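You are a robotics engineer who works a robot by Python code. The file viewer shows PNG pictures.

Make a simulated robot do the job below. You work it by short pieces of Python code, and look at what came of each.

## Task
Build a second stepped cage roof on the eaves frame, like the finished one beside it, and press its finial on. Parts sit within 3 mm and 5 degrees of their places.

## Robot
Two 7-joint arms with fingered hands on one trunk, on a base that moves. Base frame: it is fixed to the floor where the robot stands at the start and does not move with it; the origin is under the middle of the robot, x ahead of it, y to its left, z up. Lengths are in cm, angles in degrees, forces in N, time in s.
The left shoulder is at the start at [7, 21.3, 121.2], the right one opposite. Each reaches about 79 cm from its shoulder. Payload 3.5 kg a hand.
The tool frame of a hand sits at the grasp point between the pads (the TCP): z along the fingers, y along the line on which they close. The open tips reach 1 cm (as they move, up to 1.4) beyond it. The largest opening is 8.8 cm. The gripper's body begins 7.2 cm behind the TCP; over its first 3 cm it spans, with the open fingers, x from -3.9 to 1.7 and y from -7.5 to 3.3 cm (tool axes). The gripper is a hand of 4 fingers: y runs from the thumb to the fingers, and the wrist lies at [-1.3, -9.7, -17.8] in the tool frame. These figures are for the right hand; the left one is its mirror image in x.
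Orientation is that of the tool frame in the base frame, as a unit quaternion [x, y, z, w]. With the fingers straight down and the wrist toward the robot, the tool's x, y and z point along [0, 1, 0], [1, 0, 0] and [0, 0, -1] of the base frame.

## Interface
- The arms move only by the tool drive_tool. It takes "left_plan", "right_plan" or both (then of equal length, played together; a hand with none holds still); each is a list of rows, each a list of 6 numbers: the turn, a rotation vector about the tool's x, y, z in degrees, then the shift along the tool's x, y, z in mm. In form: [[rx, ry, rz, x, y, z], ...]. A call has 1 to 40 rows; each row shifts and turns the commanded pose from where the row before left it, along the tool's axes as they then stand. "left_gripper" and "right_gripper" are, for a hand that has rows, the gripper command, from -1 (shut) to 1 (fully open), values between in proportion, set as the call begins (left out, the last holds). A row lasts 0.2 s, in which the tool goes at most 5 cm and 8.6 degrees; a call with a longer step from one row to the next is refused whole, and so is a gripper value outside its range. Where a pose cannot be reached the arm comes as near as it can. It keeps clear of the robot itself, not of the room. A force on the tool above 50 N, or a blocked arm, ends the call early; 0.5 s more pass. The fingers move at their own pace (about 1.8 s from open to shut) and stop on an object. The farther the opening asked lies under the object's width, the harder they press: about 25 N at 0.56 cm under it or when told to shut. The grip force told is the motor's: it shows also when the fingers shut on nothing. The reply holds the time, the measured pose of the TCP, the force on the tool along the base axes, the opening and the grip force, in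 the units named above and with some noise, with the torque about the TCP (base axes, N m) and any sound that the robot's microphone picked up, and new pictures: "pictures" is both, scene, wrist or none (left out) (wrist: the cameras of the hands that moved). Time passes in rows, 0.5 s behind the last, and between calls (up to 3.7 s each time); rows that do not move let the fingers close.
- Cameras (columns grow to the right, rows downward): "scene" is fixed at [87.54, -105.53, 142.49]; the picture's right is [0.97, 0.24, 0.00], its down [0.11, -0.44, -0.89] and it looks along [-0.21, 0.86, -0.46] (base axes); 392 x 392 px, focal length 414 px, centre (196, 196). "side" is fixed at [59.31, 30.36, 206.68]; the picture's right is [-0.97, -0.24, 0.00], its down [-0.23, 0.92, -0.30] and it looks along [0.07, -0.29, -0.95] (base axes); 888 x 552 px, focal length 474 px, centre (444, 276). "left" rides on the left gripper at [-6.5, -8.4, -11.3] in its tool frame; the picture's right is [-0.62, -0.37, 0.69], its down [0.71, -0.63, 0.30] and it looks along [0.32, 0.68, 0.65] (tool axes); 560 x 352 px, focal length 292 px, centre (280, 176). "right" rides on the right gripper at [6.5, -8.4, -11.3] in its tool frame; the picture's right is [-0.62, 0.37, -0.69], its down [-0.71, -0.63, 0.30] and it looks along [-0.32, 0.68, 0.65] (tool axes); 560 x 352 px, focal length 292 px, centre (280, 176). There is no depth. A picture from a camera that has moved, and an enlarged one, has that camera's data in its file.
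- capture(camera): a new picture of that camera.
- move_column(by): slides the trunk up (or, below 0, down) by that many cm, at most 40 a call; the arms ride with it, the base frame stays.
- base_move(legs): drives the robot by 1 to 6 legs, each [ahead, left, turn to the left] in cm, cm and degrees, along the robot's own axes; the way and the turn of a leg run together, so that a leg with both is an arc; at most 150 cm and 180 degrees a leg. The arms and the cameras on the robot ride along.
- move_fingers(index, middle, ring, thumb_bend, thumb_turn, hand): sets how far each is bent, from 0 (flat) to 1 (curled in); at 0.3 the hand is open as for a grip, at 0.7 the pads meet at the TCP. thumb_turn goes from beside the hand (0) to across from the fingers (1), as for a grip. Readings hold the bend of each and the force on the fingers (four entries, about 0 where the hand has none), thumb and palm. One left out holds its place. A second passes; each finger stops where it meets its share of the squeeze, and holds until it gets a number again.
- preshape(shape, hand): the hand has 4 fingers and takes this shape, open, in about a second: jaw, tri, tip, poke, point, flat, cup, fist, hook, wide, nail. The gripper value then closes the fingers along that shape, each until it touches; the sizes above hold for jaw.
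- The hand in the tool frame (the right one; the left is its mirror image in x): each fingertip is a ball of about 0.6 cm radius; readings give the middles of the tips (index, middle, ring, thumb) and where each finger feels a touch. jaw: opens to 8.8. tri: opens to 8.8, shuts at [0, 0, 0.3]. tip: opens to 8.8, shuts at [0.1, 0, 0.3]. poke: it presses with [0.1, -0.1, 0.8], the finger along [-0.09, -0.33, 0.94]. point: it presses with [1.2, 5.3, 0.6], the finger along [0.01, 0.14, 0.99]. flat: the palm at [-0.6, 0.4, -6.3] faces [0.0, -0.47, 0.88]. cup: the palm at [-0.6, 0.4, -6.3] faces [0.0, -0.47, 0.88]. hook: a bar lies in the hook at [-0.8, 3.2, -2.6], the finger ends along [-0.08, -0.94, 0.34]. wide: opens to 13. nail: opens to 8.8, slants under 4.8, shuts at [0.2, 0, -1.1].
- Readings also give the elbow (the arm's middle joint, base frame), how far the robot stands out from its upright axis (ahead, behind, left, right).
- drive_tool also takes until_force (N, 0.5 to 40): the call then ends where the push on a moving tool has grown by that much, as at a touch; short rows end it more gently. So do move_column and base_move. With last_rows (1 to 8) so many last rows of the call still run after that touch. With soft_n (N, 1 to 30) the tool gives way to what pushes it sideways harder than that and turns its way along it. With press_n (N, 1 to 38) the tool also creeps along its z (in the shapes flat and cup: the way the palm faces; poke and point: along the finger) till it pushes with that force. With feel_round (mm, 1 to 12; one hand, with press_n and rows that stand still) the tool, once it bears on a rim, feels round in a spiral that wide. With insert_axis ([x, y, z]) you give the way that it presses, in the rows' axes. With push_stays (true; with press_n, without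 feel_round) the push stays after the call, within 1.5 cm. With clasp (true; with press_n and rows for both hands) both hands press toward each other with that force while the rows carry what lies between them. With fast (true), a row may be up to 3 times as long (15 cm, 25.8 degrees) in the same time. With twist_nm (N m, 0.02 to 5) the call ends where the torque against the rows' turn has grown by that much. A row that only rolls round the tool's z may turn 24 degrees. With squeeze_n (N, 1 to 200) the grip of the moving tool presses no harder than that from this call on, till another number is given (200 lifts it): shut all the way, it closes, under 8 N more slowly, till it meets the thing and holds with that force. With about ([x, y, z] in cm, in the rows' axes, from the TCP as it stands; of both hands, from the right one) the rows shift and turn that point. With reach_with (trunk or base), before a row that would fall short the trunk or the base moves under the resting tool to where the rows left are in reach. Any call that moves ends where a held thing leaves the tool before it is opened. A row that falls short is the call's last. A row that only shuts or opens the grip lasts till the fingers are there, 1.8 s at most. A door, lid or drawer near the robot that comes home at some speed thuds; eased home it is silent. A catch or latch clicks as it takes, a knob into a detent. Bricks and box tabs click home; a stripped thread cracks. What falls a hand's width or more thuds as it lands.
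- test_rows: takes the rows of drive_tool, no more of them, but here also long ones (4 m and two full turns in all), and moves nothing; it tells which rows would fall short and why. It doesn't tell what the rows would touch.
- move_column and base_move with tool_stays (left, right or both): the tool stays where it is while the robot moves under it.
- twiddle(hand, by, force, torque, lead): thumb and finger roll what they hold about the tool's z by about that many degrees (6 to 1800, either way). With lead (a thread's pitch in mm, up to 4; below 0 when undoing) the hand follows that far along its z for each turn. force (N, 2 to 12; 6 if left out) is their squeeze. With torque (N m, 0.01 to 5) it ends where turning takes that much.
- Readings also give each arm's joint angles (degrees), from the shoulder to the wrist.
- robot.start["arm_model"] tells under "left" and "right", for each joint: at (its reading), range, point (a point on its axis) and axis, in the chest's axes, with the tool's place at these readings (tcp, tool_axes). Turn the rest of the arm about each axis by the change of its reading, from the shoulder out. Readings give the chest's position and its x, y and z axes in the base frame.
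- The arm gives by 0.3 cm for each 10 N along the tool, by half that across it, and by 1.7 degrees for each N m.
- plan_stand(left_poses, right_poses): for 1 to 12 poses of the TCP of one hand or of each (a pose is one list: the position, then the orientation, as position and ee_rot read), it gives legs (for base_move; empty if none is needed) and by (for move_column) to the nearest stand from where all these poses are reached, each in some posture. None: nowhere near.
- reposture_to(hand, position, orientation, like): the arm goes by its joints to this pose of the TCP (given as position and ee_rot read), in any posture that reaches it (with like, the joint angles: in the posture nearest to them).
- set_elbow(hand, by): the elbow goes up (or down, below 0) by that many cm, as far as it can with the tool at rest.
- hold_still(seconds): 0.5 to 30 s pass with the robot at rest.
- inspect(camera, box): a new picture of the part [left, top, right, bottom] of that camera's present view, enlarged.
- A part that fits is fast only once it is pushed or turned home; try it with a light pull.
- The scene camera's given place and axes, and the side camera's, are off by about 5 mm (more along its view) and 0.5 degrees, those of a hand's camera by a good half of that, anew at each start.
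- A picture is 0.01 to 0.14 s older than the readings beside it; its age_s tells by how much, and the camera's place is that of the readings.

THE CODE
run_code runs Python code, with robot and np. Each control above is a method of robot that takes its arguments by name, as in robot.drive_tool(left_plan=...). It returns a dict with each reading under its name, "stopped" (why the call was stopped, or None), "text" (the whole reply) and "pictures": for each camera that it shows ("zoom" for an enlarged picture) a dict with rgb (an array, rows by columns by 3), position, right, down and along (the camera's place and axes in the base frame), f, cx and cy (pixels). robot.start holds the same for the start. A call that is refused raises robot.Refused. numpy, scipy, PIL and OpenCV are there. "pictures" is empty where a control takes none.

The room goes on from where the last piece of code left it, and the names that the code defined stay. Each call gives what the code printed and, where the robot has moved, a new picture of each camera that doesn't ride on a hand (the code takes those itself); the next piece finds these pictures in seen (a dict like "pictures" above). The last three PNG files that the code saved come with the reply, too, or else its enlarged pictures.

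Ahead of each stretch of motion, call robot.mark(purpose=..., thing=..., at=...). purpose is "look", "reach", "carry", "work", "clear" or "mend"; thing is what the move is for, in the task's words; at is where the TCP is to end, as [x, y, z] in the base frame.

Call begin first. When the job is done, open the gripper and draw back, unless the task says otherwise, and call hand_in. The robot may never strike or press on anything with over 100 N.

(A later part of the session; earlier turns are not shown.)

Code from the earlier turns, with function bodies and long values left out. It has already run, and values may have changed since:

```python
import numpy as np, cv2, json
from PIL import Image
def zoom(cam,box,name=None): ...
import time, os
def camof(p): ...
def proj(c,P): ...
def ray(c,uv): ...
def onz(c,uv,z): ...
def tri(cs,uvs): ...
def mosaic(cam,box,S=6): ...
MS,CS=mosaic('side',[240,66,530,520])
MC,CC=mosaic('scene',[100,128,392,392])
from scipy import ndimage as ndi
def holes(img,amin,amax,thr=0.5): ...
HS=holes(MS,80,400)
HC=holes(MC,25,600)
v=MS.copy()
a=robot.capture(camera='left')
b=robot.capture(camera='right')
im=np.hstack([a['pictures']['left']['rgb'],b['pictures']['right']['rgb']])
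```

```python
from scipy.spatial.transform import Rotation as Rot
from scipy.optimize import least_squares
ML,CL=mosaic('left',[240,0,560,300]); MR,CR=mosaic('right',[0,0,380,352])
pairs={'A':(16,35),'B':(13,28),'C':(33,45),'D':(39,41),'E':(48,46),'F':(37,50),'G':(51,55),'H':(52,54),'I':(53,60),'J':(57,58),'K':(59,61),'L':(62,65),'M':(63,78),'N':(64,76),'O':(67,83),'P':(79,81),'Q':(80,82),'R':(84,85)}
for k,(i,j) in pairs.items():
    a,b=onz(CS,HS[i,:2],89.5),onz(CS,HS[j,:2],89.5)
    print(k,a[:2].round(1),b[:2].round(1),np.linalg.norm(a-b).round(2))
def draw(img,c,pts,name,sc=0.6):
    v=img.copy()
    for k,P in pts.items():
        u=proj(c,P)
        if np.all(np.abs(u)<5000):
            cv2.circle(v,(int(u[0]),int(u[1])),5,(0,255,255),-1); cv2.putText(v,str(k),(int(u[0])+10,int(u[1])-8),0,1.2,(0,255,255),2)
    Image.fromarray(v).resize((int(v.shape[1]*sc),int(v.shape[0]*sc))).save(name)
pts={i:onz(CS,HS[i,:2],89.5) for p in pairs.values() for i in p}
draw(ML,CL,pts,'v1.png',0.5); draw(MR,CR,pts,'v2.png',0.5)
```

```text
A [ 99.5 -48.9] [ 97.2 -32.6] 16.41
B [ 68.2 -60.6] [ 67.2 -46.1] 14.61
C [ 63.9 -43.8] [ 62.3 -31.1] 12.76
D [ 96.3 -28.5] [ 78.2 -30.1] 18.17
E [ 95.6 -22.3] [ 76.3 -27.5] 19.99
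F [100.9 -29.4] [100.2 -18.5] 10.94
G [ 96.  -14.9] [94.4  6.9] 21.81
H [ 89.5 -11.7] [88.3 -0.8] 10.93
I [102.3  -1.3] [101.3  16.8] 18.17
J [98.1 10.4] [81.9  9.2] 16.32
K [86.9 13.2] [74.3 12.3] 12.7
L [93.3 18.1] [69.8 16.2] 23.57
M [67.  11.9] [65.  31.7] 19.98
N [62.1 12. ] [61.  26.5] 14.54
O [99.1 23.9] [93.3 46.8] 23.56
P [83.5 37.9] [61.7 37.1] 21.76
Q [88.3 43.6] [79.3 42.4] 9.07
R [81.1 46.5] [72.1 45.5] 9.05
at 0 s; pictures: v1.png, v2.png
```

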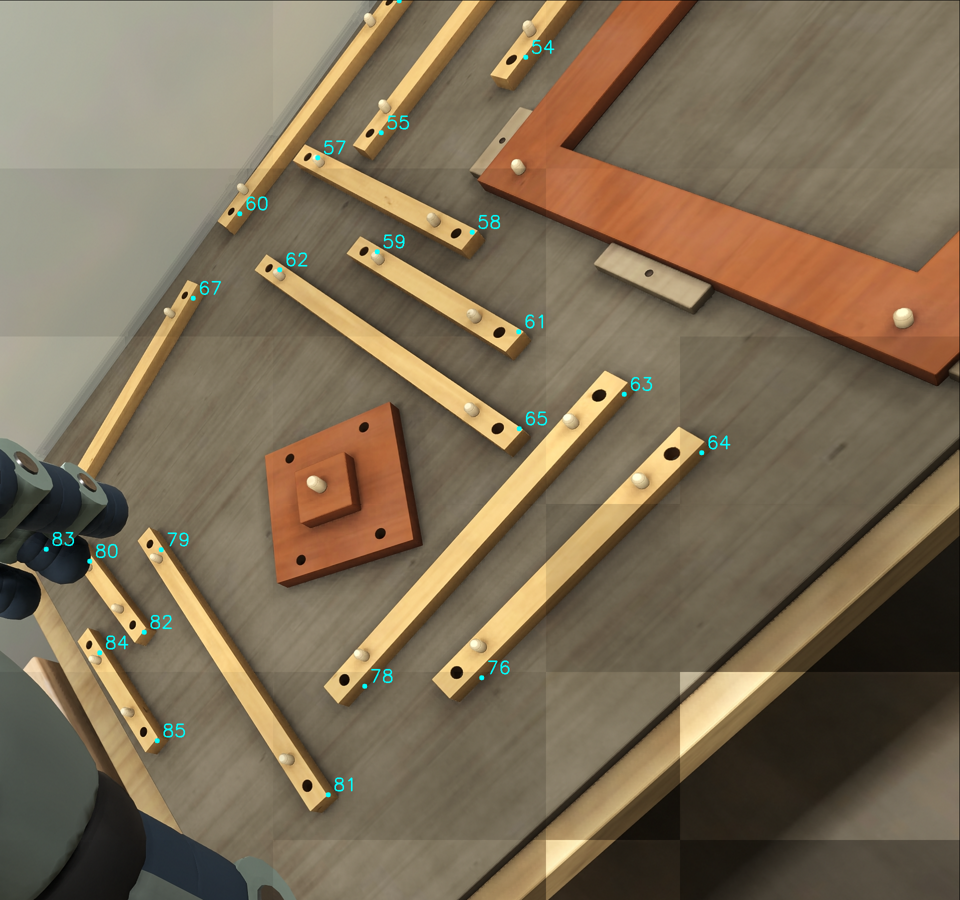

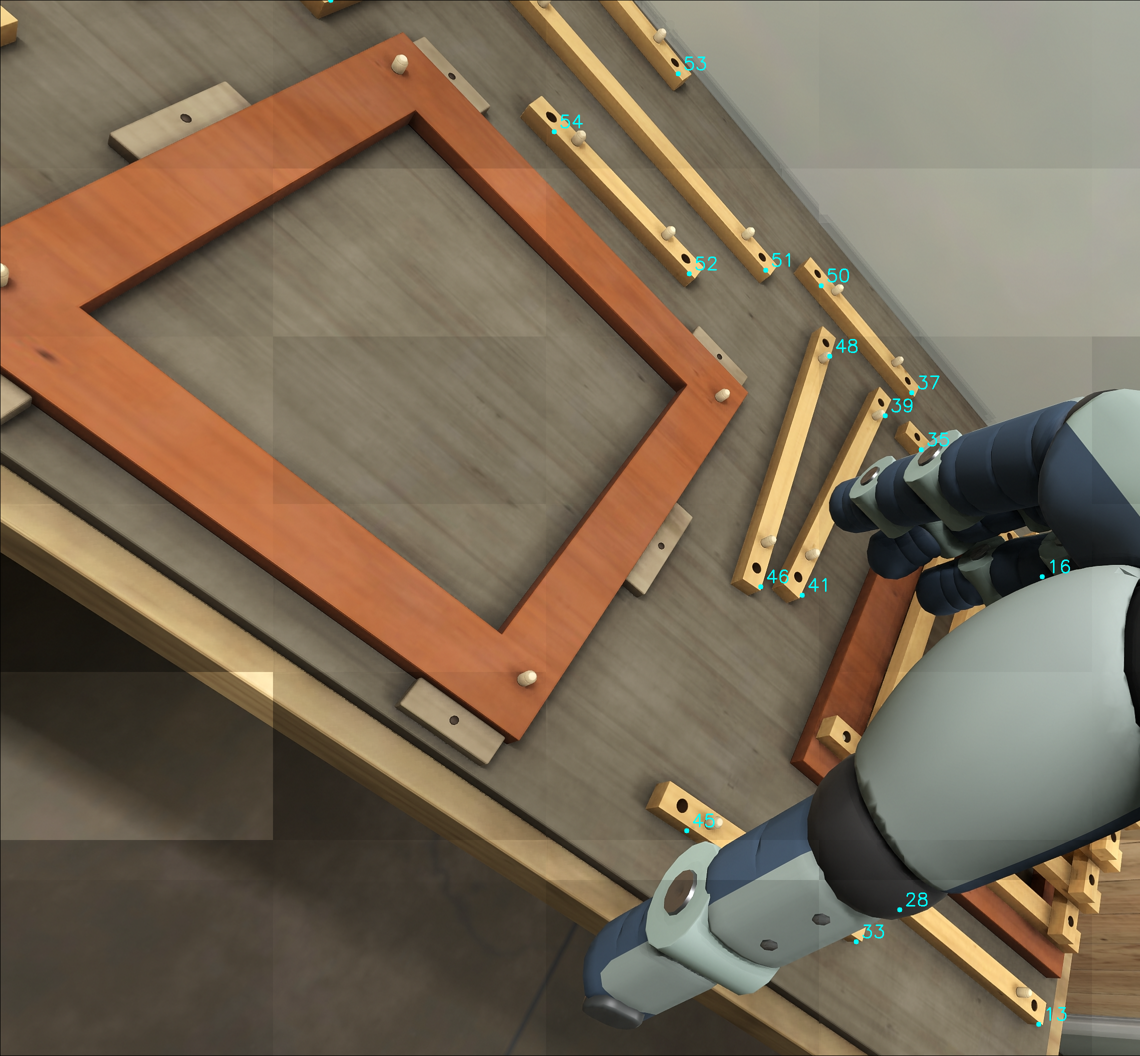

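```python
def refine_hole(img,uv,rad,search=None,frac=0.5):
    # dark ellipse near uv ; returns centre (continuous px), axes
    R=int(rad*2+(search or rad)); x0=int(uv[0])-R; y0=int(uv[1])-R
    xa,ya=max(x0,0),max(y0,0)
    sub=img[ya:int(uv[1])+R,xa:int(uv[0])+R,0].astype(np.float32)
    if sub.size==0 or min(sub.shape)<6: return None
    up=4 if rad<25 else 1
    sub=cv2.resize(sub,None,fx=up,fy=up,interpolation=cv2.INTER_CUBIC) if up>1 else sub
    sub=cv2.GaussianBlur(sub,(0,0),0.6*up)
    k=int(rad*2.6*up)|1
    bg=cv2.morphologyEx(sub,cv2.MORPH_CLOSE,cv2.getStructuringElement(cv2.MORPH_RECT,(k,k)))
    m=(sub<(0.12+0.88*frac)*bg)&(bg>90)
    lab,n=ndi.label(m); best=None
    for i,sl in enumerate(ndi.find_objects(lab)):
        mm=(lab[sl]==i+1)
        if mm.sum()<0.15*np.pi*(rad*up)**2 or mm.sum()>2*np.pi*(rad*up)**2: continue
        cn=max(cv2.findContours(mm.astype(np.uint8),cv2.RETR_EXTERNAL,cv2.CHAIN_APPROX_NONE)[0],key=len)
        if len(cn)<8: continue
        (ex,ey),(a,b),an=cv2.fitEllipse(cn)
        fill=mm.sum()/(np.pi*(a+1)*(b+1)/4)
        c=np.array([(ex+sl[1].start+0.5)/up+xa,(ey+sl[0].start+0.5)/up+ya])
        d=np.linalg.norm(c-uv)
        if abs(fill-1)<0.06 and d<(search or rad) and (best is None or d<best[0]): best=(d,c,(a+1)/up,(b+1)/up,fill)
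    return best
obs=[]
capi=[68,69,72,75]
handL={54:(511,60),55:(370,133),57:(308,157),58:(456,233),59:(364,252),60:(231,211),61:(499,332),62:(269,268),63:(599,395),64:(672,453),65:(498,428),67:(185,295),76:(457,672),78:(344,680),79:(150,544),81:(307,786),82:(133,625),84:(89,645),85:(144,732),68:(364,427),69:(290,458),75:(301,560),72:(380,533)}
handR={54:(551,118),52:(686,259),51:(766,258),53:(675,62),50:(817,273),48:(826,342),39:(881,402),46:(757,568),41:(798,577),45:(682,805),13:(1034,1005),35:(917,437)}
sceneC={13:(310,1289),28:(429,957),33:(356,900),45:(419,695),16:(1454,1195),35:(1358,855),39:(1330,785),48:(1307,692),37:(1463,818),50:(1425,657),51:(1316,597),52:(1158,540),53:(1455,466),57:(1353,349),58:(1022,324),59:(1127,303),61:(882,285),62:(1255,279),65:(810,249),63:(745,275),64:(656,264),67:(1366,248),81:(736,108),79:(1091,135),85:(919,78),82:(1028,105),80:(1176,111),68:(945,226),69:(1002,200),72:(842,193)}
ids=[i for p in pairs.values() for i in p]+capi
def addobs(cam,img,c,d,sc):
    for i,uv in d.items():
        P=onz(CS,HS[i,:2],89.5); rad=0.36*c['f']/((P-c['position'])@c['along'])*(1.2 if cam in('left','right') else 1)
        b=refine_hole(img,np.array(uv,float)*sc,rad,search=8)
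        if b is None: print('miss',cam,i); continue
        obs.append((cam,i,b[1]))
addobs('side',MS,CS,{i:HS[i,:2] for i in ids},1); addobs('scene',MC,CC,sceneC,1); addobs('left',ML,CL,handL,2); addobs('right',MR,CR,handR,2)
C0={'side':CS,'scene':CC,'left':CL,'right':CR}
def adj(c,p):
    # p: shift (cm, camera axes), turn (deg, camera axes)
    B=np.stack([c['right'],c['down'],c['along']],1); U,_,Vt=np.linalg.svd(B); B=U@Vt
    B2=B@Rot.from_rotvec(np.radians(p[3:6])).as_matrix()
    d=dict(c); d['position']=c['position']+B@p[:3]; d['right'],d['down'],d['along']=B2.T; return d
cams=list(C0)
sig={'side':[.3,.3,.6,.35,.35,.35],'scene':[.3,.3,.6,.35,.35,.35],'left':[.2,.2,.3,.2,.2,.2],'right':[.2,.2,.3,.2,.2,.2]}
def unpack(x):
    cp={k:x[6*n:6*n+6] for n,k in enumerate(cams)}; zt,zc=x[24:26]
    P={i:np.array([x[26+2*n],x[27+2*n],zc if i in capi else zt]) for n,i in enumerate(ids)}
    return cp,P
def res(x):
    cp,P=unpack(x); cc={k:adj(C0[k],cp[k]) for k in cams}
    r=[(proj(cc[k],P[i])-uv)/0.3 for k,i,uv in obs]+[cp[k]/np.array(sig[k]) for k in cams]
    return np.concatenate(r)
x0=np.concatenate([np.zeros(24),[89.5,89.5]]+[onz(CS,HS[i,:2],89.5)[:2] for i in ids])
s=least_squares(res,x0,loss='soft_l1',f_scale=2)
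cp,PH=unpack(s.x); 
for k in cams: print(k,cp[k].round(3))
print(s.x[24:26]); r=res(s.x)[:2*len(obs)].reshape(-1,2)*0.3
for k in cams: print(k,np.sqrt((r[[o[0]==k for o in obs]]**2).mean()))
for k,(i,j) in pairs.items():
    a,b=PH[i],PH[j]; print(k,((a+b)/2).round(2),np.linalg.norm(a-b).round(3),np.degrees(np.arctan2(*(b-a)[1::-1])).round(1))
```

```text
side [-0.4    0.281  0.481 -0.185 -0.173  0.331]
scene [-0.082 -0.1   -0.643  0.388  0.16  -0.078]
left [ 0.061 -0.168 -0.158 -0.351 -0.197 -0.17 ]
right [-0.131  0.026 -0.214  0.173  0.104  0.341]
[90.06097086 90.06274566]
side 0.038062399914302825
scene 0.05812874130990181
left 0.025706089032822652
right 0.03222889004426337
A [ 98.43 -39.46  90.06] 16.188 97.6
B [ 68.06 -51.66  90.06] 14.389 93.7
C [ 63.54 -35.98  90.06] 12.588 97.3
D [ 87.52 -28.08  90.06] 17.984 -175.3
E [ 86.21 -23.7   90.06] 19.783 -165.4
F [100.69 -22.9   90.06] 10.808 93.6
G [95.49 -3.12 90.06] 21.583 94.1
H [89.27 -5.31 90.06] 10.801 95.8
I [102.12   8.48  90.06] 17.983 92.8
J [90.41 10.57 90.06] 16.182 -176.1
K [81.11 13.51 90.06] 12.589 -176.1
L [82.08 17.86 90.06] 23.378 -175.8
M [66.68 22.55 90.06] 19.785 95.6
N [62.27 20.09 90.06] 14.389 94.2
O [96.71 35.84 90.06] 23.381 104.0
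P [73.31 38.09 90.06] 21.579 -178.3
Q [84.48 43.47 90.06] 8.997 -172.3
R [77.36 46.47 90.06] 8.99 -173.8
at 0 s; pictures: none, as the robot has not moved
```

```python
LEN={'L':23.4,'O':23.4,'G':21.6,'P':21.6,'E':19.8,'M':19.8,'D':18.0,'I':18.0,'A':16.2,'J':16.2,'B':14.4,'N':14.4,'C':12.6,'K':12.6,'F':10.8,'H':10.8,'Q':9.0,'R':9.0}
def res2(x):
    cp,P=unpack(x)
    return np.concatenate([res(x),[(np.linalg.norm(P[i]-P[j])-LEN[k])/0.005 for k,(i,j) in pairs.items()]])
s=least_squares(res2,s.x,loss='soft_l1',f_scale=2); cp,PH=unpack(s.x); print(s.x[24:26])
CA={k:adj(C0[k],cp[k]) for k in cams}
for k in cams: print(k,cp[k].round(3))
fin={'c1 nn':(10,78),'c2 nn':(12,74),'c3 nn':(8,73),'c4 nn':(11,69),'c5 nn':(6,68),'c6':(9,65),'c7':(2,63),'c8':(7,58),'cap':(5,47),'cap2':(1,50),'cap3':(14,35),'cap4':(15,34),'c8b':(18,36),'c8c':(17,39),'c6b':(22,38),'c6c':(20,44)}
for k,(i,j) in fin.items():
    P,e=tri([CA['side'],CA['scene']],[HS[i,:2],HC[j,:2]]); print(k,P.round(2),np.round(e,3))
def crop(img,u,R,sc):
    x,y=int(u[0]),int(u[1]); p=cv2.copyMakeBorder(img,R,R,R,R,cv2.BORDER_CONSTANT)
    return cv2.resize(p[y:y+2*R,x:x+2*R],None,fx=sc,fy=sc,interpolation=cv2.INTER_CUBIC)
im=np.vstack([np.hstack([crop(MC,(326,1232),40,5),crop(MC,(1443,1140),40,5),crop(MC,(476,556),40,5)]),np.hstack([crop(MR,(1054,1356),40,5),crop(MC,(923,170),40,5),crop(MC,(654,68),40,5)])])
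Image.fromarray(im).save('v.png')
```

```text
[90.03272484 90.03438894]
side [-0.4    0.268  0.415 -0.191 -0.18   0.333]
scene [-0.071 -0.075 -0.729  0.387  0.161 -0.075]
left [ 0.052 -0.155 -0.162 -0.348 -0.2   -0.169]
right [-0.135  0.03  -0.21   0.171  0.113  0.344]
c1 nn [ 73.66 -59.47  91.29] [0.002 0.002]
c2 nn [ 73.52 -57.67  92.49] [0.005 0.005]
c3 nn [ 75.31 -57.55  93.7 ] [0.01 0.01]
c4 nn [ 75.17 -55.75  94.9 ] [0.001 0.001]
c5 nn [ 76.98 -55.63  96.12] [0.001 0.001]
c6 [ 76.83 -53.8   97.31] [0.001 0.001]
c7 [ 78.63 -53.7   98.54] [0.01 0.01]
c8 [ 78.49 -51.89  99.74] [0.004 0.004]
cap [ 80.15 -49.95 102.15] [0.001 0.001]
cap2 [ 87.33 -49.4  102.15] [0. 0.]
cap3 [ 86.92 -44.03 102.15] [0.006 0.006]
cap4 [ 79.74 -44.57 102.16] [0.006 0.006]
c8b [ 77.81 -42.92  99.74] [0.004 0.004]
c8c [ 88.57 -42.09  99.73] [0.003 0.003]
c6b [ 75.88 -41.24  97.31] [0.006 0.006]
c6c [ 90.23 -40.15  97.31] [0.006 0.006]
at 0 s; pictures: v.png
```

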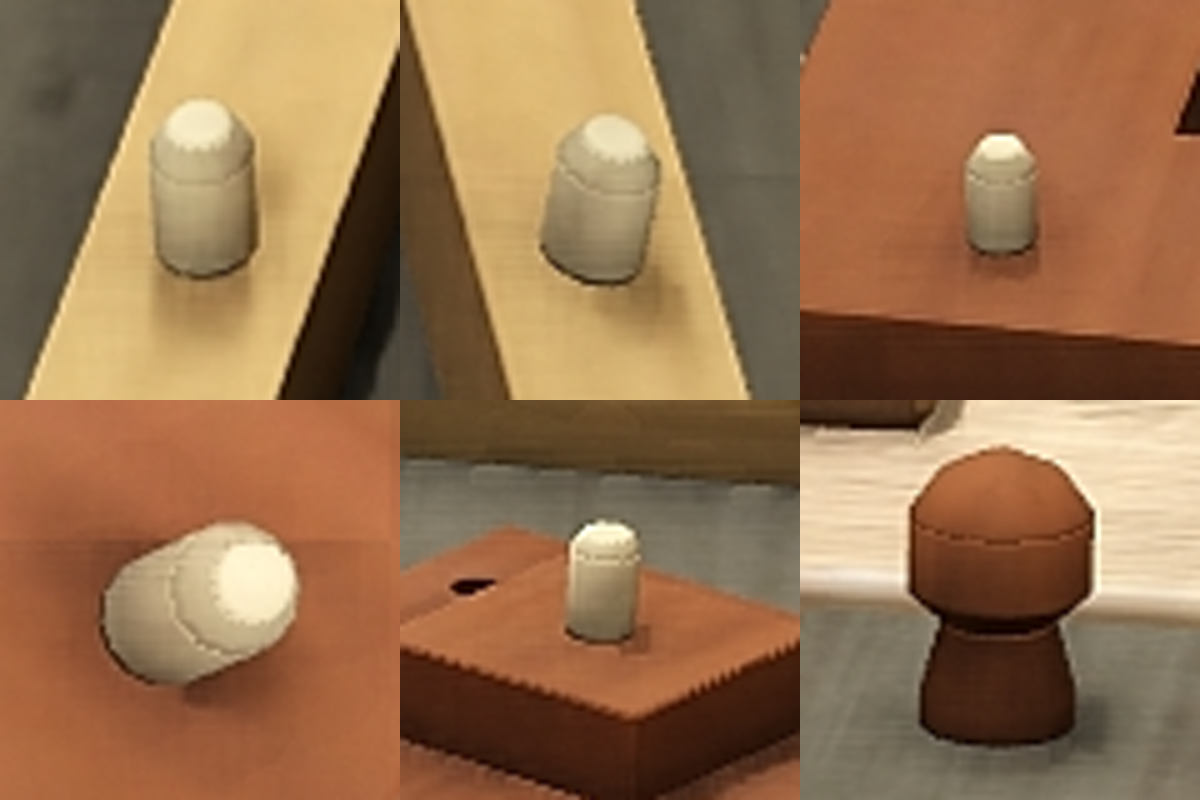

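```python
from scipy.spatial import ConvexHull
TH=np.linspace(0,2*np.pi,72,endpoint=False)
def circ(P,r,R=np.eye(3),dz=0.0):
    return np.asarray(P)+(np.stack([r*np.cos(TH),r*np.sin(TH),np.full_like(TH,dz)],1))@R.T
def resample(poly,n):
    p=np.vstack([poly,poly[:1]]); s=np.concatenate([[0],np.cumsum(np.linalg.norm(np.diff(p,axis=0),axis=1))])
    t=np.linspace(0,s[-1],n,endpoint=False); f=lambda t:np.stack([np.interp(t%s[-1],s,p[:,0]),np.interp(t%s[-1],s,p[:,1])],1)
    q=f(t); e=s[-1]/n*0.5; d=f(t+e)-f(t-e); d/=np.linalg.norm(d,axis=1,keepdims=True)
    nn=np.stack([d[:,1],-d[:,0]],1)
    if ((q-q.mean(0))*nn).sum()<0: nn=-nn
    return q,nn
def sil(c,P,prof,R=np.eye(3),n=60):
    u=np.vstack([proj(c,circ(P,r,R,z)) for r,z in prof]); return resample(u[ConvexHull(u).vertices],n)
def edges(img,q,nn,w,mode):
    t=np.arange(-w,w+0.01,0.25); pts=q[:,None]+t[None,:,None]*nn[:,None]-0.5
    tt=np.stack([-nn[:,1],nn[:,0]],1)
    pr=0
    for o in(-1,0,1):
        pp=(pts+o*tt[:,None]).astype(np.float32)
        pr=pr+cv2.remap(img,pp[...,0],pp[...,1],cv2.INTER_CUBIC,borderMode=cv2.BORDER_REPLICATE).astype(float)/3
    g=ndi.gaussian_filter1d(pr,3,axis=1,order=1,mode='nearest')*4
    if mode=='hole': sc=g[...,0]
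    elif mode=='peg':
        ch=(pr[...,2]+1)/(pr[...,0]+8)*150; gc=ndi.gaussian_filter1d(ch,3,axis=1,order=1,mode='nearest')*4
        sc=np.maximum(-gc,0)+0.35*np.linalg.norm(g,axis=2)
    else: sc=np.linalg.norm(g,axis=2)
    k=sc[:,1:-1].argmax(1)+1; i=np.arange(len(q)); a,b,c_=sc[i,k-1],sc[i,k],sc[i,k+1]
    off=t[k]+0.25*np.clip(0.5*(a-c_)/(a-2*b+c_-1e-9),-1,1)
    ins=(q[:,0]>2)&(q[:,1]>2)&(q[:,0]<img.shape[1]-2)&(q[:,1]<img.shape[0]-2)
    return off,b*ins
def fit_prof(views,P0,prof0,mode,free_z=False):
    # fit radius/heights + position from several views
    def mk(x): return ([(x[3],0),(x[3],x[4]),(x[5],x[6])] if mode=='peg' else [(x[3],0)])
    x=np.array(list(P0)+list(prof0),float)
    for w in(5,3,2,2):
        E=[]
        for img,c in views:
            q,nn=sil(c,x[:3],mk(x)); off,st=edges(img,q,nn,w,mode); E.append((c,q+off[:,None]*nn,nn))
        def rs(y):
            r=[]
            for c,e,nn in E:
                u=np.vstack([proj(c,circ(y[:3],rr,np.eye(3),z)) for rr,z in mk(y)])
                r.append((nn@u.T).max(1)-(e*nn).sum(1))
            return np.concatenate(r+[[(y[2]-P0[2])*(0.1 if free_z else 1000)]])
        s=least_squares(rs,x,loss='cauchy',f_scale=0.4); x=s.x
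    return x,np.median(np.abs(s.fun))
V={'side':(MS,CA['side']),'scene':(MC,CA['scene']),'left':(ML,CA['left']),'right':(MR,CA['right'])}
def pegpos(k,e):
    a,b=PH[pairs[k][e]],PH[pairs[k][1-e]]; return a+(b-a)/np.linalg.norm(b-a)*1.8
for k,e,vs in [('N',0,['left','side','scene']),('N',1,['left','side','scene']),('M',0,['left','side','scene']),('B',0,['side','scene','right']),('A',0,['side','scene'])]:
    P=pegpos(k,e); x,m=fit_prof([V[v] for v in vs],P,[.3,.65,.18,.9],'peg'); print(k,e,(x[:3]-P).round(3),x[3:].round(3),round(m,2))
for i,vs in [(64,['left']),(63,['left']),(45,['right']),(13,['scene']),(85,['side']),(72,['left'])]:
    x,m=fit_prof([V[v] for v in vs],PH[i],[.35],'hole'); print(i,(x[:3]-PH[i]).round(3),x[3:].round(3),round(m,2))
FP={}
for nm,us,uc,vs in [('nr',(1454,982),(476,556),['side','scene','right']),('fr',(972,909),(998,601),['side','scene','right']),('fl',(867,1412),(1005,355),['side','scene','right','left']),('nl',(1376,1494),(569,324),['side','scene','left'])]:
    P,e=tri([CA['side'],CA['scene']],[np.array(us,float),np.array(uc,float)]); P[2]=90.04
    x,m=fit_prof([V[v] for v in vs],P,[.3,.65,.18,.9],'peg',True); FP[nm]=x[:3]; print(nm,x.round(3),round(m,2))
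for a,b in[('nr','nl'),('fr','fl'),('nr','fr'),('nl','fl')]:
    d=FP[b]-FP[a]; print(a,b,np.linalg.norm(d).round(3),np.degrees(np.arctan2(d[1],d[0])).round(2))
```

```text
N 0 [-0.014 -0.014 -0.   ] [ 0.255 -0.01   0.198  0.908] 0.32
N 1 [-0.03  -0.004 -0.   ] [0.254 0.779 0.087 1.152] 0.55
M 0 [-0.003  0.004  0.   ] [0.282 0.102 0.198 0.9  ] 0.34
B 0 [0.002 0.002 0.   ] [0.295 0.695 0.163 0.928] 0.28
A 0 [-0.018  0.006  0.   ] [0.27  0.593 0.181 0.904] 0.24
64 [0.002 0.001 0.   ] [0.332] 0.08
63 [ 0.001 -0.     0.   ] [0.332] 0.07
45 [ 0.002 -0.002 -0.   ] [0.334] 0.06
13 [0.    0.004 0.   ] [0.335] 0.04
85 [-0.    -0.001  0.   ] [0.332] 0.03
72 [ 0.002 -0.     0.   ] [0.335] 0.04
nr [ 62.171 -19.675  90.115   0.293   0.63    0.194   0.829] 0.2
fr [ 83.696 -18.005  90.114   0.291   0.623   0.182   0.836] 0.2
fl [81.89   5.326 90.114  0.295  0.618  0.176  0.843] 0.16
nl [60.353  3.662 90.127  0.292  0.641  0.174  0.823] 0.21
nr nl 23.407 94.46
fr fl 23.401 94.43
nr fr 21.59 4.44
nl fl 21.601 4.42
at 0 s; pictures: none, as the robot has not moved
```

```python
z1=zoom('scene',[95,50,185,140],'hand'); z2=zoom('scene',[0,230,162,392]); z3=zoom('side',[440,250,720,440])
def up(im,s): return cv2.resize(im,None,fx=s,fy=s,interpolation=cv2.INTER_CUBIC)
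def adjz(z,cam): return adj(camof(z),cp[cam])
def pose(r,h): return np.array(r[h+'_position'],float),Rot.from_quat(r[h+'_ee_rot']).as_matrix()
p,R=pose(robot.start,'right'); c=adjz(z1,'scene'); v=up(z1['rgb'],2.5)
for y in range(-16,9,2):
    for zz in range(-24,3,2):
        u=proj(c,p+R@np.array([0,y,zz]))*2.5
        cv2.circle(v,(int(u[0]),int(u[1])),3 if (y%10 or zz%10) else 6,(255,0,0) if y==0 or zz==0 else (255,255,0),-1)
Image.fromarray(v).save('v1.png')
Image.fromarray(np.hstack([cv2.resize(z2['rgb'],(552,552)),z3['rgb']])).save('v2.png')
c=CA['side']
for nm,u,zz in [('tab fl',(10,1650),88),('tab fr',(447,25),88),('tab nr',(1127,116),88),('tab nl',(893,1812),88),('mat fl',(40,1603),88.83),('mat fr',(456,48),88.83),('mat nr',(1105,135),88.83),('mat nl',(876,1753),88.83),('fin frame',(543,380),90.1),('fin frame',(913,435),90.1),('fin frame',(616,72),90.1),('finial',(833,1672),92)]:
    print(nm,onz(c,np.array(u)*1.5,zz).round(2))
```

```text
tab fl [102.61  53.19  88.  ]
tab fr [111.76 -61.73  88.  ]
tab nr [ 60.16 -65.77  88.  ]
tab nl [51.2  49.19 88.  ]
mat fl [101.54  50.26  88.83]
mat fr [110.12 -59.24  88.83]
mat nr [ 61.41 -63.07  88.83]
mat nl [52.87 46.36 88.83]
fin frame [ 95.45 -32.95  90.1 ]
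fin frame [ 69.46 -34.85  90.1 ]
fin frame [ 97.47 -59.    90.1 ]
finial [56.31 42.53 92.  ]
at 0 s; pictures: v1.png, v2.png
```

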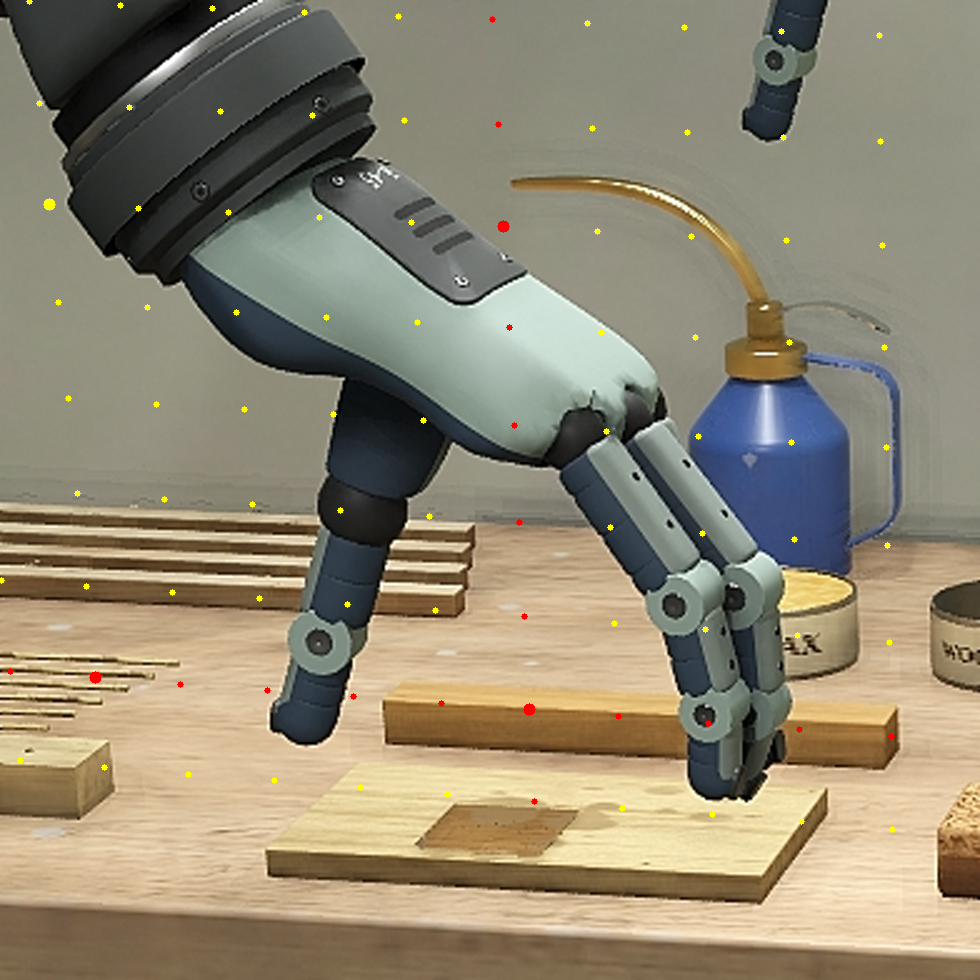

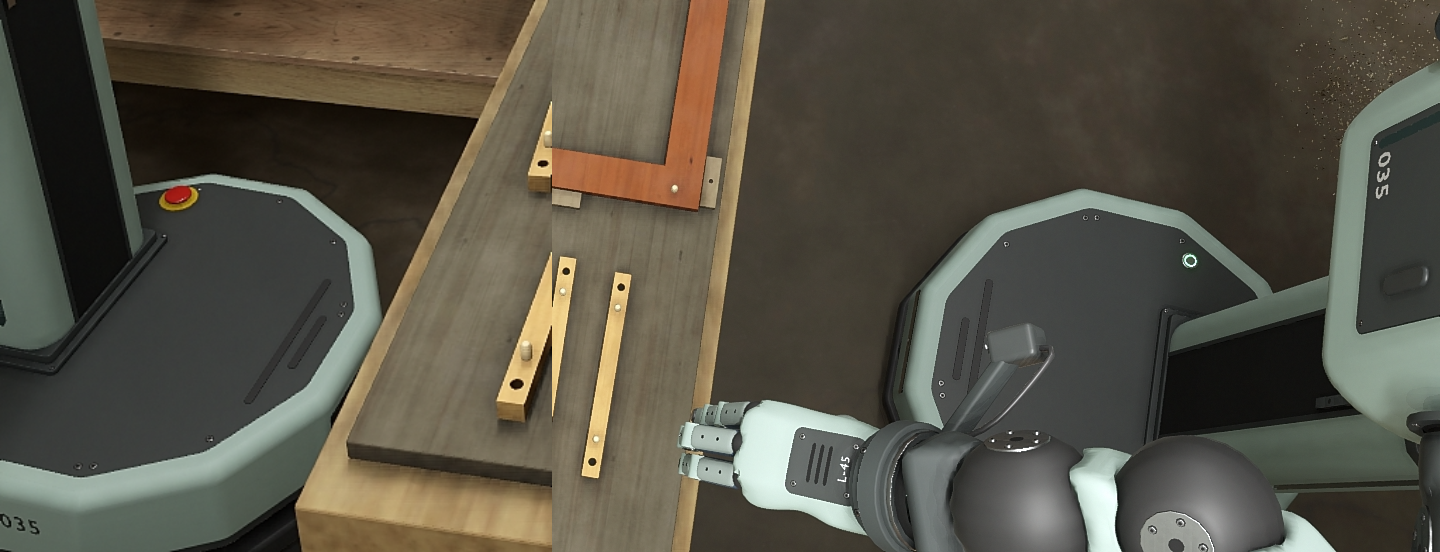

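```python
AM=robot.start['arm_model']
def rodr(a,t):
    K=np.array([[0,-a[2],a[1]],[a[2],0,-a[0]],[-a[1],a[0],0]]); return np.eye(3)+np.sin(t)*K+(1-np.cos(t))*K@K
ARM={h:dict(at=np.array(m['at']),rg=np.array(m['range']),pt=np.array(m['point']),ax=np.array(m['axis'])/np.linalg.norm(m['axis'],axis=1,keepdims=True),tcp=np.array(m['tcp']),R=Rot.from_matrix(np.array(m['tool_axes']).T).as_matrix()) for h,m in AM.items()}
def fk(h,q):
    A=ARM[h]; R=np.eye(3); t=np.zeros(3); P=[];X=[]
    for i in range(7):
        P.append(R@A['pt'][i]+t); X.append(R@A['ax'][i])
        Ri=rodr(A['ax'][i],np.radians(q[i]-A['at'][i])); t=t+R@(A['pt'][i]-Ri@A['pt'][i]); R=R@Ri
    return R@A['tcp']+t,R@A['R'],np.array(P),np.array(X)
def ik(h,p,R,q0,it=60,mid=0.3):
    A=ARM[h]; q=np.array(q0,float); lo,hi=A['rg'].T
    for k in range(it):
        pp,RR,P,X=fk(h,q); e=np.concatenate([(p-pp)/20,Rot.from_matrix(R@RR.T).as_rotvec()])
        J=np.vstack([np.cross(X,pp-P).T/20,X.T]); Jp=J.T@np.linalg.inv(J@J.T+1e-3*np.eye(6))
        g=(np.exp(-(q-lo)/10)-np.exp(-(hi-q)/10))*mid*(k<it-8)
        dq=Jp@e+(np.eye(7)-Jp@J)@g; dq*=min(1,0.3/(np.abs(dq).max()+1e-9))
        q=np.clip(q+np.degrees(dq),lo,hi)
        if k>15 and np.abs(dq).max()<1e-4: break
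    pp,RR,P,X=fk(h,q)
    return q,np.linalg.norm(pp-p)+np.linalg.norm(Rot.from_matrix(R@RR.T).as_rotvec())*20,np.minimum(q-lo,hi-q).min()
def Rz(d): return Rot.from_euler('z',d,degrees=True).as_matrix()
R0=np.array([[0,1,0],[1,0,0],[0,0,-1.]]).T
def Rt(yaw): return Rz(yaw)@R0
FC=np.mean(list(FP.values()),0); FY=4.44
ST={}
for k,(i,j) in pairs.items():
    a,b=PH[i],PH[j]; ST[k]=dict(c=(a+b)/2,ang=np.degrees(np.arctan2(*(b-a)[1::-1])),L=LEN[k])
def wrap(a,c,per=180): return (a-c+per/2)%per-per/2+c
def slot(n,sg):
    sep=21.6-1.8*(n-1); top=FC[2]+1.207*n
    d=Rz(FY)@(np.array([sg*sep/2,0,0]) if n%2 else np.array([0,sg*sep/2,0]))
    return np.array([FC[0]+d[0],FC[1]+d[1],top])
def evalp(h,p,yaw,b):
    Rb=Rz(b[2]); pc=Rb.T@(np.array(p)-np.array([b[0]+0.5,b[1],b[3]]))
    q,e,m=ik(h,pc,Rb.T@Rt(yaw),ARM[h]['at']); return (m if e<0.2 else -e),q
for b in [(25,-7,4,121.2),(25,-7,4,112)]:
    print(b)
    for k,S_ in ST.items():
        o=[]
        for h in('left','right'):
            y0=wrap(S_['ang']-90,0)
            for y in([y0] if abs(y0)<45 else [wrap(y0,-90),wrap(y0,90)]):
                m,q=evalp(h,S_['c'],y,b); o.append(f"{h[0]}{y:.0f}:{m:.0f}")
        print(k,S_['c'][:2].round(0),o)
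    for n in(1,2,8,9):
        for sg in(-1,1):
            print(n,sg,[f"{h[0]}{y:.0f}:{evalp(h,slot(n,sg),y,b)[0]:.0f}" for h in('left','right') for y in([FY] if n%2 else[FY-90,FY+90])])
```

```text
(25, -7, 4, 121.2)
A [ 98. -39.] ['l8:-63', 'r8:23']
B [ 68. -52.] ['l4:-74', 'r4:33']
C [ 64. -36.] ['l7:-40', 'r7:6']
D [ 88. -28.] ['l-85:-17', 'l95:-52', 'r-85:10', 'r95:27']
E [ 86. -24.] ['l-75:-11', 'l105:-44', 'r-75:10', 'r105:29']
F [101. -23.] ['l4:-35', 'r4:15']
G [96. -3.] ['l4:0', 'r4:2']
H [89. -5.] ['l6:13', 'r6:21']
I [102.   8.] ['l3:-5', 'r3:-20']
J [90. 11.] ['l-86:-3', 'l94:-4', 'r-86:-37', 'r94:-9']
K [81. 14.] ['l-86:48', 'l94:2', 'r-86:-35', 'r94:-2']
L [82. 18.] ['l-86:49', 'l94:7', 'r-86:-40', 'r94:-9']
M [67. 23.] ['l6:16', 'r6:-18']
N [62. 20.] ['l4:6', 'r4:-23']
O [97. 36.] ['l14:-2', 'r14:-59']
P [73. 38.] ['l-88:39', 'l92:32', 'r-88:-71', 'r92:-44']
Q [85. 44.] ['l-82:-11', 'l98:23', 'r-82:-76', 'r98:-43']
R [77. 47.] ['l-84:-8', 'l96:31', 'r-84:-76', 'r96:-48']
1 -1 ['l4:4', 'r4:11']
1 1 ['l4:19', 'r4:25']
2 -1 ['l-86:23', 'l94:-35', 'r-86:8', 'r94:40']
2 1 ['l-86:45', 'l94:-1', 'r-86:-26', 'r94:26']
8 -1 ['l-86:33', 'l94:-25', 'r-86:0', 'r94:37']
8 1 ['l-86:45', 'l94:-10', 'r-86:-15', 'r94:31']
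9 -1 ['l4:15', 'r4:18']
9 1 ['l4:18', 'r4:27']
(25, -7, 4, 112)
A [ 98. -39.] ['l8:-59', 'r8:38']
B [ 68. -52.] ['l4:-65', 'r4:28']
C [ 64. -36.] ['l7:-36', 'r7:-1']
D [ 88. -28.] ['l-85:-17', 'l95:-48', 'r-85:9', 'r95:36']
E [ 86. -24.] ['l-75:-13', 'l105:-41', 'r-75:10', 'r105:38']
F [101. -23.] ['l4:-32', 'r4:26']
G [96. -3.] ['l4:1', 'r4:6']
H [89. -5.] ['l6:13', 'r6:21']
I [102.   8.] ['l3:-3', 'r3:-15']
J [90. 11.] ['l-86:-2', 'l94:-2', 'r-86:-35', 'r94:-8']
K [81. 14.] ['l-86:50', 'l94:2', 'r-86:-34', 'r94:1']
L [82. 18.] ['l-86:51', 'l94:6', 'r-86:-39', 'r94:-8']
M [67. 23.] ['l6:10', 'r6:-25']
N [62. 20.] ['l4:-2', 'r4:-21']
O [97. 36.] ['l14:-1', 'r14:-50']
P [73. 38.] ['l-88:36', 'l92:32', 'r-88:-64', 'r92:-35']
Q [85. 44.] ['l-82:-9', 'l98:29', 'r-82:-72', 'r98:-42']
R [77. 47.] ['l-84:-6', 'l96:32', 'r-84:-76', 'r96:-47']
1 -1 ['l4:10', 'r4:4']
1 1 ['l4:18', 'r4:25']
2 -1 ['l-86:24', 'l94:-30', 'r-86:8', 'r94:34']
2 1 ['l-86:42', 'l94:-1', 'r-86:-23', 'r94:27']
8 -1 ['l-86:34', 'l94:-22', 'r-86:-1', 'r94:27']
8 1 ['l-86:42', 'l94:-12', 'r-86:-15', 'r94:32']
9 -1 ['l4:20', 'r4:20']
9 1 ['l4:20', 'r4:29']
at 0 s; pictures: none, as the robot has not moved
```

```python
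course={'L':1,'O':1,'G':2,'P':2,'E':3,'M':3,'D':4,'I':4,'A':5,'J':5,'B':6,'N':6,'C':7,'K':7,'F':8,'H':8,'Q':9,'R':9}
def best(k,b):
    S_=ST[k]; n=course[k]; o=[]
    for h in('left','right'):
        y0=wrap(S_['ang']-90,0)
        if (h=='left' and S_['c'][1]<-15) or (h=='right' and S_['c'][1]>15): continue
        m,y=max((evalp(h,S_['c'],y,b)[0],y) for y in([y0] if abs(y0)<45 else [wrap(y0,-90),wrap(y0,90)]))
        o.append((m,h[0],y))
    m,h,y=max(o); return f"{k}:{h}{y:.0f}/{m:.0f}"
t=time.time()
for b in [(27,-4,4,118),(27,0,4,118),(27,4,4,118),(27,8,4,118),(30,-4,4,118),(30,0,4,118),(30,0,4,127),(33,0,4,127)]:
    print(b,' '.join(best(k,b) for k in course))
    print('    ',' '.join(f"{n}{'+' if sg>0 else '-'}:"+'/'.join(f"{evalp(h,slot(n,sg),FY if n%2 else FY+(90 if h=='right' else -90),b)[0]:.0f}" for h in('left','right')) for n in(1,2,3,4,5,8,9) for sg in(-1,1)))
print(time.time()-t)
```

```text
(27, -4, 4, 118) L:l-86/51 O:l14/29 G:r4/16 P:l-88/40 E:r105/42 M:l6/7 D:r95/39 I:l3/-2 A:r8/40 J:l-86/9 B:r4/31 N:l4/-3 C:r7/3 K:l-86/49 F:r4/30 H:r6/25 Q:l98/29 R:l96/32
     1-:-0/-0 1+:15/28 2-:20/38 2+:39/29 3-:3/1 3+:14/29 4-:24/36 4+:39/31 5-:6/3 5+:14/29 8-:30/30 8+:41/35 9-:12/10 9+:14/26
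(27, 0, 4, 118) L:l-86/48 O:l14/36 G:r4/21 P:l-88/42 E:r105/38 M:l6/6 D:r95/33 I:l3/-3 A:r8/28 J:l-86/12 B:r4/32 N:l4/-3 C:r7/9 K:l-86/46 F:r4/34 H:r6/28 Q:l98/26 R:l-84/34
     1-:-4/-6 1+:9/31 2-:14/38 2+:41/32 3-:-2/-4 3+:8/32 4-:17/35 4+:41/34 5-:1/-2 5+:8/30 8-:24/28 8+:38/32 9-:6/5 9+:8/21
(27, 4, 4, 118) L:l-86/45 O:l14/38 G:r4/25 P:l-88/44 E:r105/33 M:l6/6 D:r-85/24 I:r3/-4 A:r8/-1 J:l-86/-0 B:r4/31 N:l4/-2 C:r7/15 K:l-86/42 F:r4/38 H:r6/31 Q:l98/22 R:l-84/44
     1-:-9/-11 1+:2/34 2-:6/38 2+:39/35 3-:-6/-9 3+:2/32 4-:10/34 4+:37/36 5-:-4/-6 5+:1/27 8-:17/27 8+:32/29 9-:-1/2 9+:1/18
(27, 8, 4, 118) L:l-86/41 O:l14/35 G:r4/28 P:l-88/48 E:r-75/27 M:l6/8 D:r-85/28 I:r3/-2 A:r8/-3 J:r94/12 B:r4/31 N:l4/1 C:r7/23 K:l-86/37 F:r4/35 H:r6/33 Q:l-82/34 R:l-84/49
     1-:-14/-14 1+:-6/35 2-:-6/37 2+:33/35 3-:-13/-12 3+:-8/30 4-:1/33 4+:31/34 5-:-11/-9 5+:-8/25 8-:10/26 8+:26/27 9-:-7/-1 9+:-7/16
(30, -4, 4, 118) L:l-86/56 O:l14/49 G:r4/20 P:l-88/37 E:r105/47 M:l6/1 D:r95/49 I:l3/11 A:r8/50 J:l-86/36 B:r4/31 N:l4/-10 C:r7/-2 K:l-86/54 F:r4/33 H:r6/27 Q:l98/31 R:l96/32
     1-:-3/-5 1+:15/29 2-:22/31 2+:31/30 3-:0/-4 3+:14/29 4-:25/29 4+:31/32 5-:4/-2 5+:14/28 8-:32/26 8+:33/31 9-:11/4 9+:14/19
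(30, 0, 4, 118) L:l-86/53 O:l14/48 G:r4/24 P:l-88/38 E:r105/48 M:l6/-0 D:r95/49 I:l3/5 A:r8/48 J:l-86/32 B:r4/31 N:l4/-11 C:r7/4 K:l-86/50 F:r4/36 H:r6/30 Q:l98/29 R:l-84/41
     1-:-7/-12 1+:9/32 2-:16/32 2+:33/33 3-:-4/-11 3+:8/28 4-:19/30 4+:34/31 5-:-1/-8 5+:8/23 8-:26/24 8+:37/28 9-:5/-1 9+:8/15
(30, 0, 4, 127) L:l-86/49 O:l14/42 G:r4/22 P:l-88/41 E:r105/40 M:l6/11 D:r95/35 I:l3/-2 A:r8/31 J:l-86/25 B:r4/36 N:l4/4 C:r7/15 K:l-86/46 F:r4/35 H:r6/29 Q:l98/30 R:l-84/35
     1-:-9/0 1+:12/31 2-:14/39 2+:40/32 3-:-6/1 3+:10/32 4-:18/36 4+:39/33 5-:-4/1 5+:8/29 8-:24/31 8+:38/31 9-:0/2 9+:6/17
(33, 0, 4, 127) L:l-86/53 O:l14/50 G:r4/25 P:l-88/38 E:r105/48 M:l6/6 D:r95/48 I:l3/7 A:r8/49 J:l-86/34 B:r4/36 N:l4/-7 C:r7/12 K:l-86/49 F:r4/37 H:r6/30 Q:l98/30 R:l-84/43
     1-:-13/-11 1+:11/32 2-:16/32 2+:33/33 3-:-10/-4 3+:8/29 4-:19/29 4+:32/30 5-:-7/-4 5+:6/22 8-:25/23 8+:32/24 9-:-2/-4 9+:4/11
8.233020067214966
at 0 s; pictures: none, as the robot has not moved
```

```python
def fkb(h,q):
    A=ARM[h]; N=len(q); R=np.tile(np.eye(3),(N,1,1)); t=np.zeros((N,3)); P=[];X=[]
    for i in range(7):
        P.append(R@A['pt'][i]+t); X.append(R@A['ax'][i]); a=A['ax'][i]
        K=np.array([[0,-a[2],a[1]],[a[2],0,-a[0]],[-a[1],a[0],0]]); th=np.radians(q[:,i]-A['at'][i])[:,None,None]
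        Ri=np.eye(3)+np.sin(th)*K+(1-np.cos(th))*(K@K)
        t=t+np.einsum('nij,nj->ni',R,A['pt'][i]-Ri@A['pt'][i]); R=R@Ri
    return R@A['tcp']+t,R@A['R'],np.stack(P,1),np.stack(X,1)
def ikb(h,p,R,q0=None,it=70):
    A=ARM[h]; N=len(p); q=np.tile(A['at'] if q0 is None else q0,(N,1)).astype(float); lo,hi=A['rg'].T
    for k in range(it+1):
        pp,RR,P,X=fkb(h,q); e=np.hstack([(p-pp)/20,Rot.from_matrix(R@RR.transpose(0,2,1)).as_rotvec()])
        if k==it: break
        J=np.concatenate([np.cross(X,pp[:,None]-P)/20,X],2).transpose(0,2,1)
        Jp=J.transpose(0,2,1)@np.linalg.inv(J@J.transpose(0,2,1)+2e-3*np.eye(6))
        g=(np.exp(-(q-lo)/10)-np.exp(-(hi-q)/10))*0.2*(k<it-12)
        dq=np.einsum('nij,nj->ni',Jp,e)+np.einsum('nij,nj->ni',np.eye(7)-Jp@J,g)
        dq*=np.minimum(1,0.3/(np.abs(dq).max(1,keepdims=True)+1e-9)); q=np.clip(q+np.degrees(dq),lo,hi)
    err=np.linalg.norm(e,axis=1)*20; m=np.minimum(q-lo,hi-q); m[:,3]=np.minimum(q[:,3]-20,hi[3]-q[:,3])
    return q,np.where(err<0.15,m.min(1),-20-err)
import itertools
G=np.array(list(itertools.product(np.arange(19,32,1.5),np.arange(-13,4,3),[-4,0,4,8],[115,121,127])),float)
def margins(h,p,yaw):
    Rb=Rot.from_euler('z',G[:,2:3],degrees=True).as_matrix()
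    pc=np.einsum('nji,nj->ni',Rb,np.array(p)-np.stack([G[:,0]+0.5,G[:,1],G[:,3]],1))
    return ikb(h,pc,Rb.transpose(0,2,1)@Rt(yaw))[1]
t=time.time(); MG={}
for k,S_ in ST.items():
    for h in('left','right'):
        if (h=='left' and S_['c'][1]<-15) or (h=='right' and S_['c'][1]>15): continue
        y0=wrap(S_['ang']-90,0)
        for y in([y0] if abs(y0)<45 else [wrap(y0,-90),wrap(y0,90)]): MG[(k,h[0],int(round(y/90)))]=margins(h,S_['c'],y)
for n in range(1,10):
    for sg in(-1,1):
        for h in('left','right'): MG[(n*sg,h[0])]=margins(h,slot(n,sg),FY if n%2 else FY+(90 if h=='right' else -90))
print(time.time()-t)
def mp(k,h): return np.max([v for kk,v in MG.items() if len(kk)==3 and kk[:2]==(k,h)],0)
plan=[('L','l',-1),('O','l',1),('P','l',2),('G','r',-2),('E','r',-3),('M','l',3),('D','r',-4),('I','l',4),('J','l',5),('A','r',-5),('B','r',-6),('N','l',6),('C','r',-7),('K','l',7),('F','r',-8),('H','r',8),('Q','l',9),('R','l',-9)]
items=[]
for k,h,sl in plan: items+=[(k,mp(k,h)),(sl,MG[(sl,h)])]
def rep(sel):
    M=np.array([m for k,m in items if k in sel]); i=M.min(0).argmax(); print(G[i],round(M.min(0)[i]),{k:int(m[i]) for k,m in items if k in sel and m[i]<15})
al=[k for k,m in items]
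rep(al); rep([k for k in al if k!='I']); rep([k for k in al if k not in('I','J','O')]); rep([k for k in al if k not in('I','J','O','G')])
rep(al[:al.index('I')]); rep(al[al.index('O'):al.index('I')]); rep(['I',4,'J',5,'A','D',-4]); rep(al[al.index(-5):]); rep(['O',1,'P',2,'G',-2,'E']); rep(['L',-1,'O',1,'P',2,'G',-2,'E'])
```

```text
29.541104555130005
[ 29.5  -7.    0.  127. ] -21 {-1: -21, 'G': 0, -3: 4, 'M': 12, 'I': -7, 'J': 14, -5: 8, 'N': 4, 'C': 9, -7: 12, 'F': 14, -9: 10}
[ 28.  -7.   4. 121.] -5 {-1: 0, 'O': 5, 'G': 10, -3: 6, 'M': 9, 'J': -5, -5: 7, 'N': 0, 'C': 1, -7: 9, -9: 13}
[ 26.5  -7.    4.  121. ] 2 {-1: 1, 'G': 6, -3: 9, 'M': 12, -5: 10, 'N': 2, 'C': 3, -7: 12, 'Q': 12, -9: 14}
[ 26.5  -7.    4.  121. ] 2 {-1: 1, -3: 9, 'M': 12, -5: 10, 'N': 2, 'C': 3, -7: 12, 'Q': 12, -9: 14}
[ 28. -10.   4. 115.] 5 {-1: 7, 'O': 5, 'G': 5, -3: 8, 'M': 7}
[ 28.  -1.   0. 127.] 8 {1: 14, 'G': 11, 'E': 14, -3: 8, 'M': 12, 3: 14, 'D': 14}
[ 31. -13.   0. 121.] 25 {}
[ 28.  -7.   4. 127.] 8 {-5: 11, 'N': 8, 'C': 9, -7: 14, 'Q': 10, -9: 10}
[ 31. -10.   8. 115.] 17 {}
[ 28. -10.   4. 115.] 5 {-1: 7, 'O': 5, 'G': 5}
at 0 s; pictures: none, as the robot has not moved
```

```python
def rep2(lst,top=4,zs=None):
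    M=np.array([mp(*e) if isinstance(e[0],str) else MG[e] for e in lst]); sc=M.min(0)
    if zs: sc=np.where(G[:,3]==zs,sc,-99)
    for i in np.argsort(-sc)[:top]: print(G[i],round(sc[i]),{str(e[0]):int(m[i]) for e,m in zip(lst,M) if m[i]<22})
    print()
rep2([('O','l'),(1,'l'),('L','l'),('G','r')],zs=121)
rep2([(-1,'l'),(-2,'r'),('P','l'),(2,'l'),('M','l'),(-3,'l'),('E','r'),(3,'r'),('D','r'),(-4,'r')])
rep2([(-1,'l'),(-2,'r'),('P','l'),(2,'l'),('M','l'),(-3,'r'),('E','r'),(3,'l')],zs=121)
rep2([('D','r'),(-4,'r'),('I','l'),(4,'l'),('J','l'),(5,'l'),('A','r')],zs=121)
rep2([(-5,'r'),('B','r'),(-6,'r'),('N','l'),(6,'l'),('C','r'),(-7,'r'),('K','l'),(7,'l'),('H','r'),(8,'r')])
rep2([('F','r'),(-8,'r'),('Q','l'),('R','l'),(9,'l'),(-9,'l')])
def Q(R): return Rot.from_matrix(R).as_quat()
def P7(p,yaw): return [float(v) for v in list(p)+list(Q(Rt(yaw)))]
r=robot.plan_stand(left_poses=[P7(ST['O']['c'],14),P7(slot(1,1),FY),P7(ST['L']['c'],-86)],right_poses=[P7(ST['G']['c'],4)]); print(r['text'])
```

```text
[ 31.  -7.   8. 121.] 16 {'O': 18, '1': 15, 'G': 19}
[ 31.  -7.   4. 121.] 16 {'1': 18, 'G': 15}
[ 31.  -4.   0. 121.] 15 {'1': 17, 'G': 15}
[ 29.5  -4.    4.  121. ] 15 {'1': 14, 'G': 17}

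[ 23.5 -13.    8.  115. ] 14 {'-1': 14, '-3': 16, 'E': 18, '3': 20, 'D': 19}
[ 23.5 -13.    8.  121. ] 12 {'-1': 12, '-3': 15, 'E': 11, '3': 20, 'D': 12}
[ 25. -13.   8. 115.] 11 {'-1': 11, 'M': 19, '-3': 13, '3': 20}
[ 23.5 -10.    8.  115. ] 11 {'-1': 10, 'M': 19, '-3': 14, 'E': 17, 'D': 17}

[ 23.5 -13.    8.  121. ] 12 {'-1': 12, '-3': 12, 'E': 11}
[ 25. -13.   8. 121.] 10 {'-1': 10, '-3': 10, 'E': 20}
[ 25. -13.   4. 121.] 9 {'-1': 10, 'M': 20, '-3': 9, 'E': 12}
[ 19.  -7.   8. 121.] 9 {'-1': 8, '-3': 18, 'E': 8, '3': 9}

[ 31. -13.   0. 121.] 25 {}
[ 31. -10.   0. 121.] 24 {}
[ 29.5 -13.   -4.  121. ] 23 {}
[ 31. -13.  -4. 121.] 22 {}

[ 23.5  -7.    4.  127. ] 15 {'-5': 19, 'N': 15, 'C': 16, '-7': 21, '7': 18, 'H': 15}
[ 23.5  -7.    8.  127. ] 14 {'-5': 17, 'N': 18, 'C': 14, '-7': 18, 'K': 14, '7': 15, 'H': 19}
[ 23.5  -4.    4.  127. ] 14 {'-5': 16, 'N': 14, 'C': 19, '-7': 17, '7': 14, 'H': 19}
[ 22.  -4.   4. 127.] 14 {'-5': 19, 'N': 17, 'C': 21, '-7': 20, 'K': 17, '7': 13, 'H': 17}

[ 28.  -7.   0. 115.] 20 {'-9': 20}
[ 28.  -7.   4. 115.] 18 {'Q': 21, '9': 19, '-9': 18}
[ 29.5  -4.   -4.  115. ] 18 {'9': 20, '-9': 18}
[ 29.5  -7.    4.  115. ] 18 {'9': 19, '-9': 17}

legs: [[37.5, 0.0, 0.0]]
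by: 0.0
at 0 s; pictures: scene, side
```

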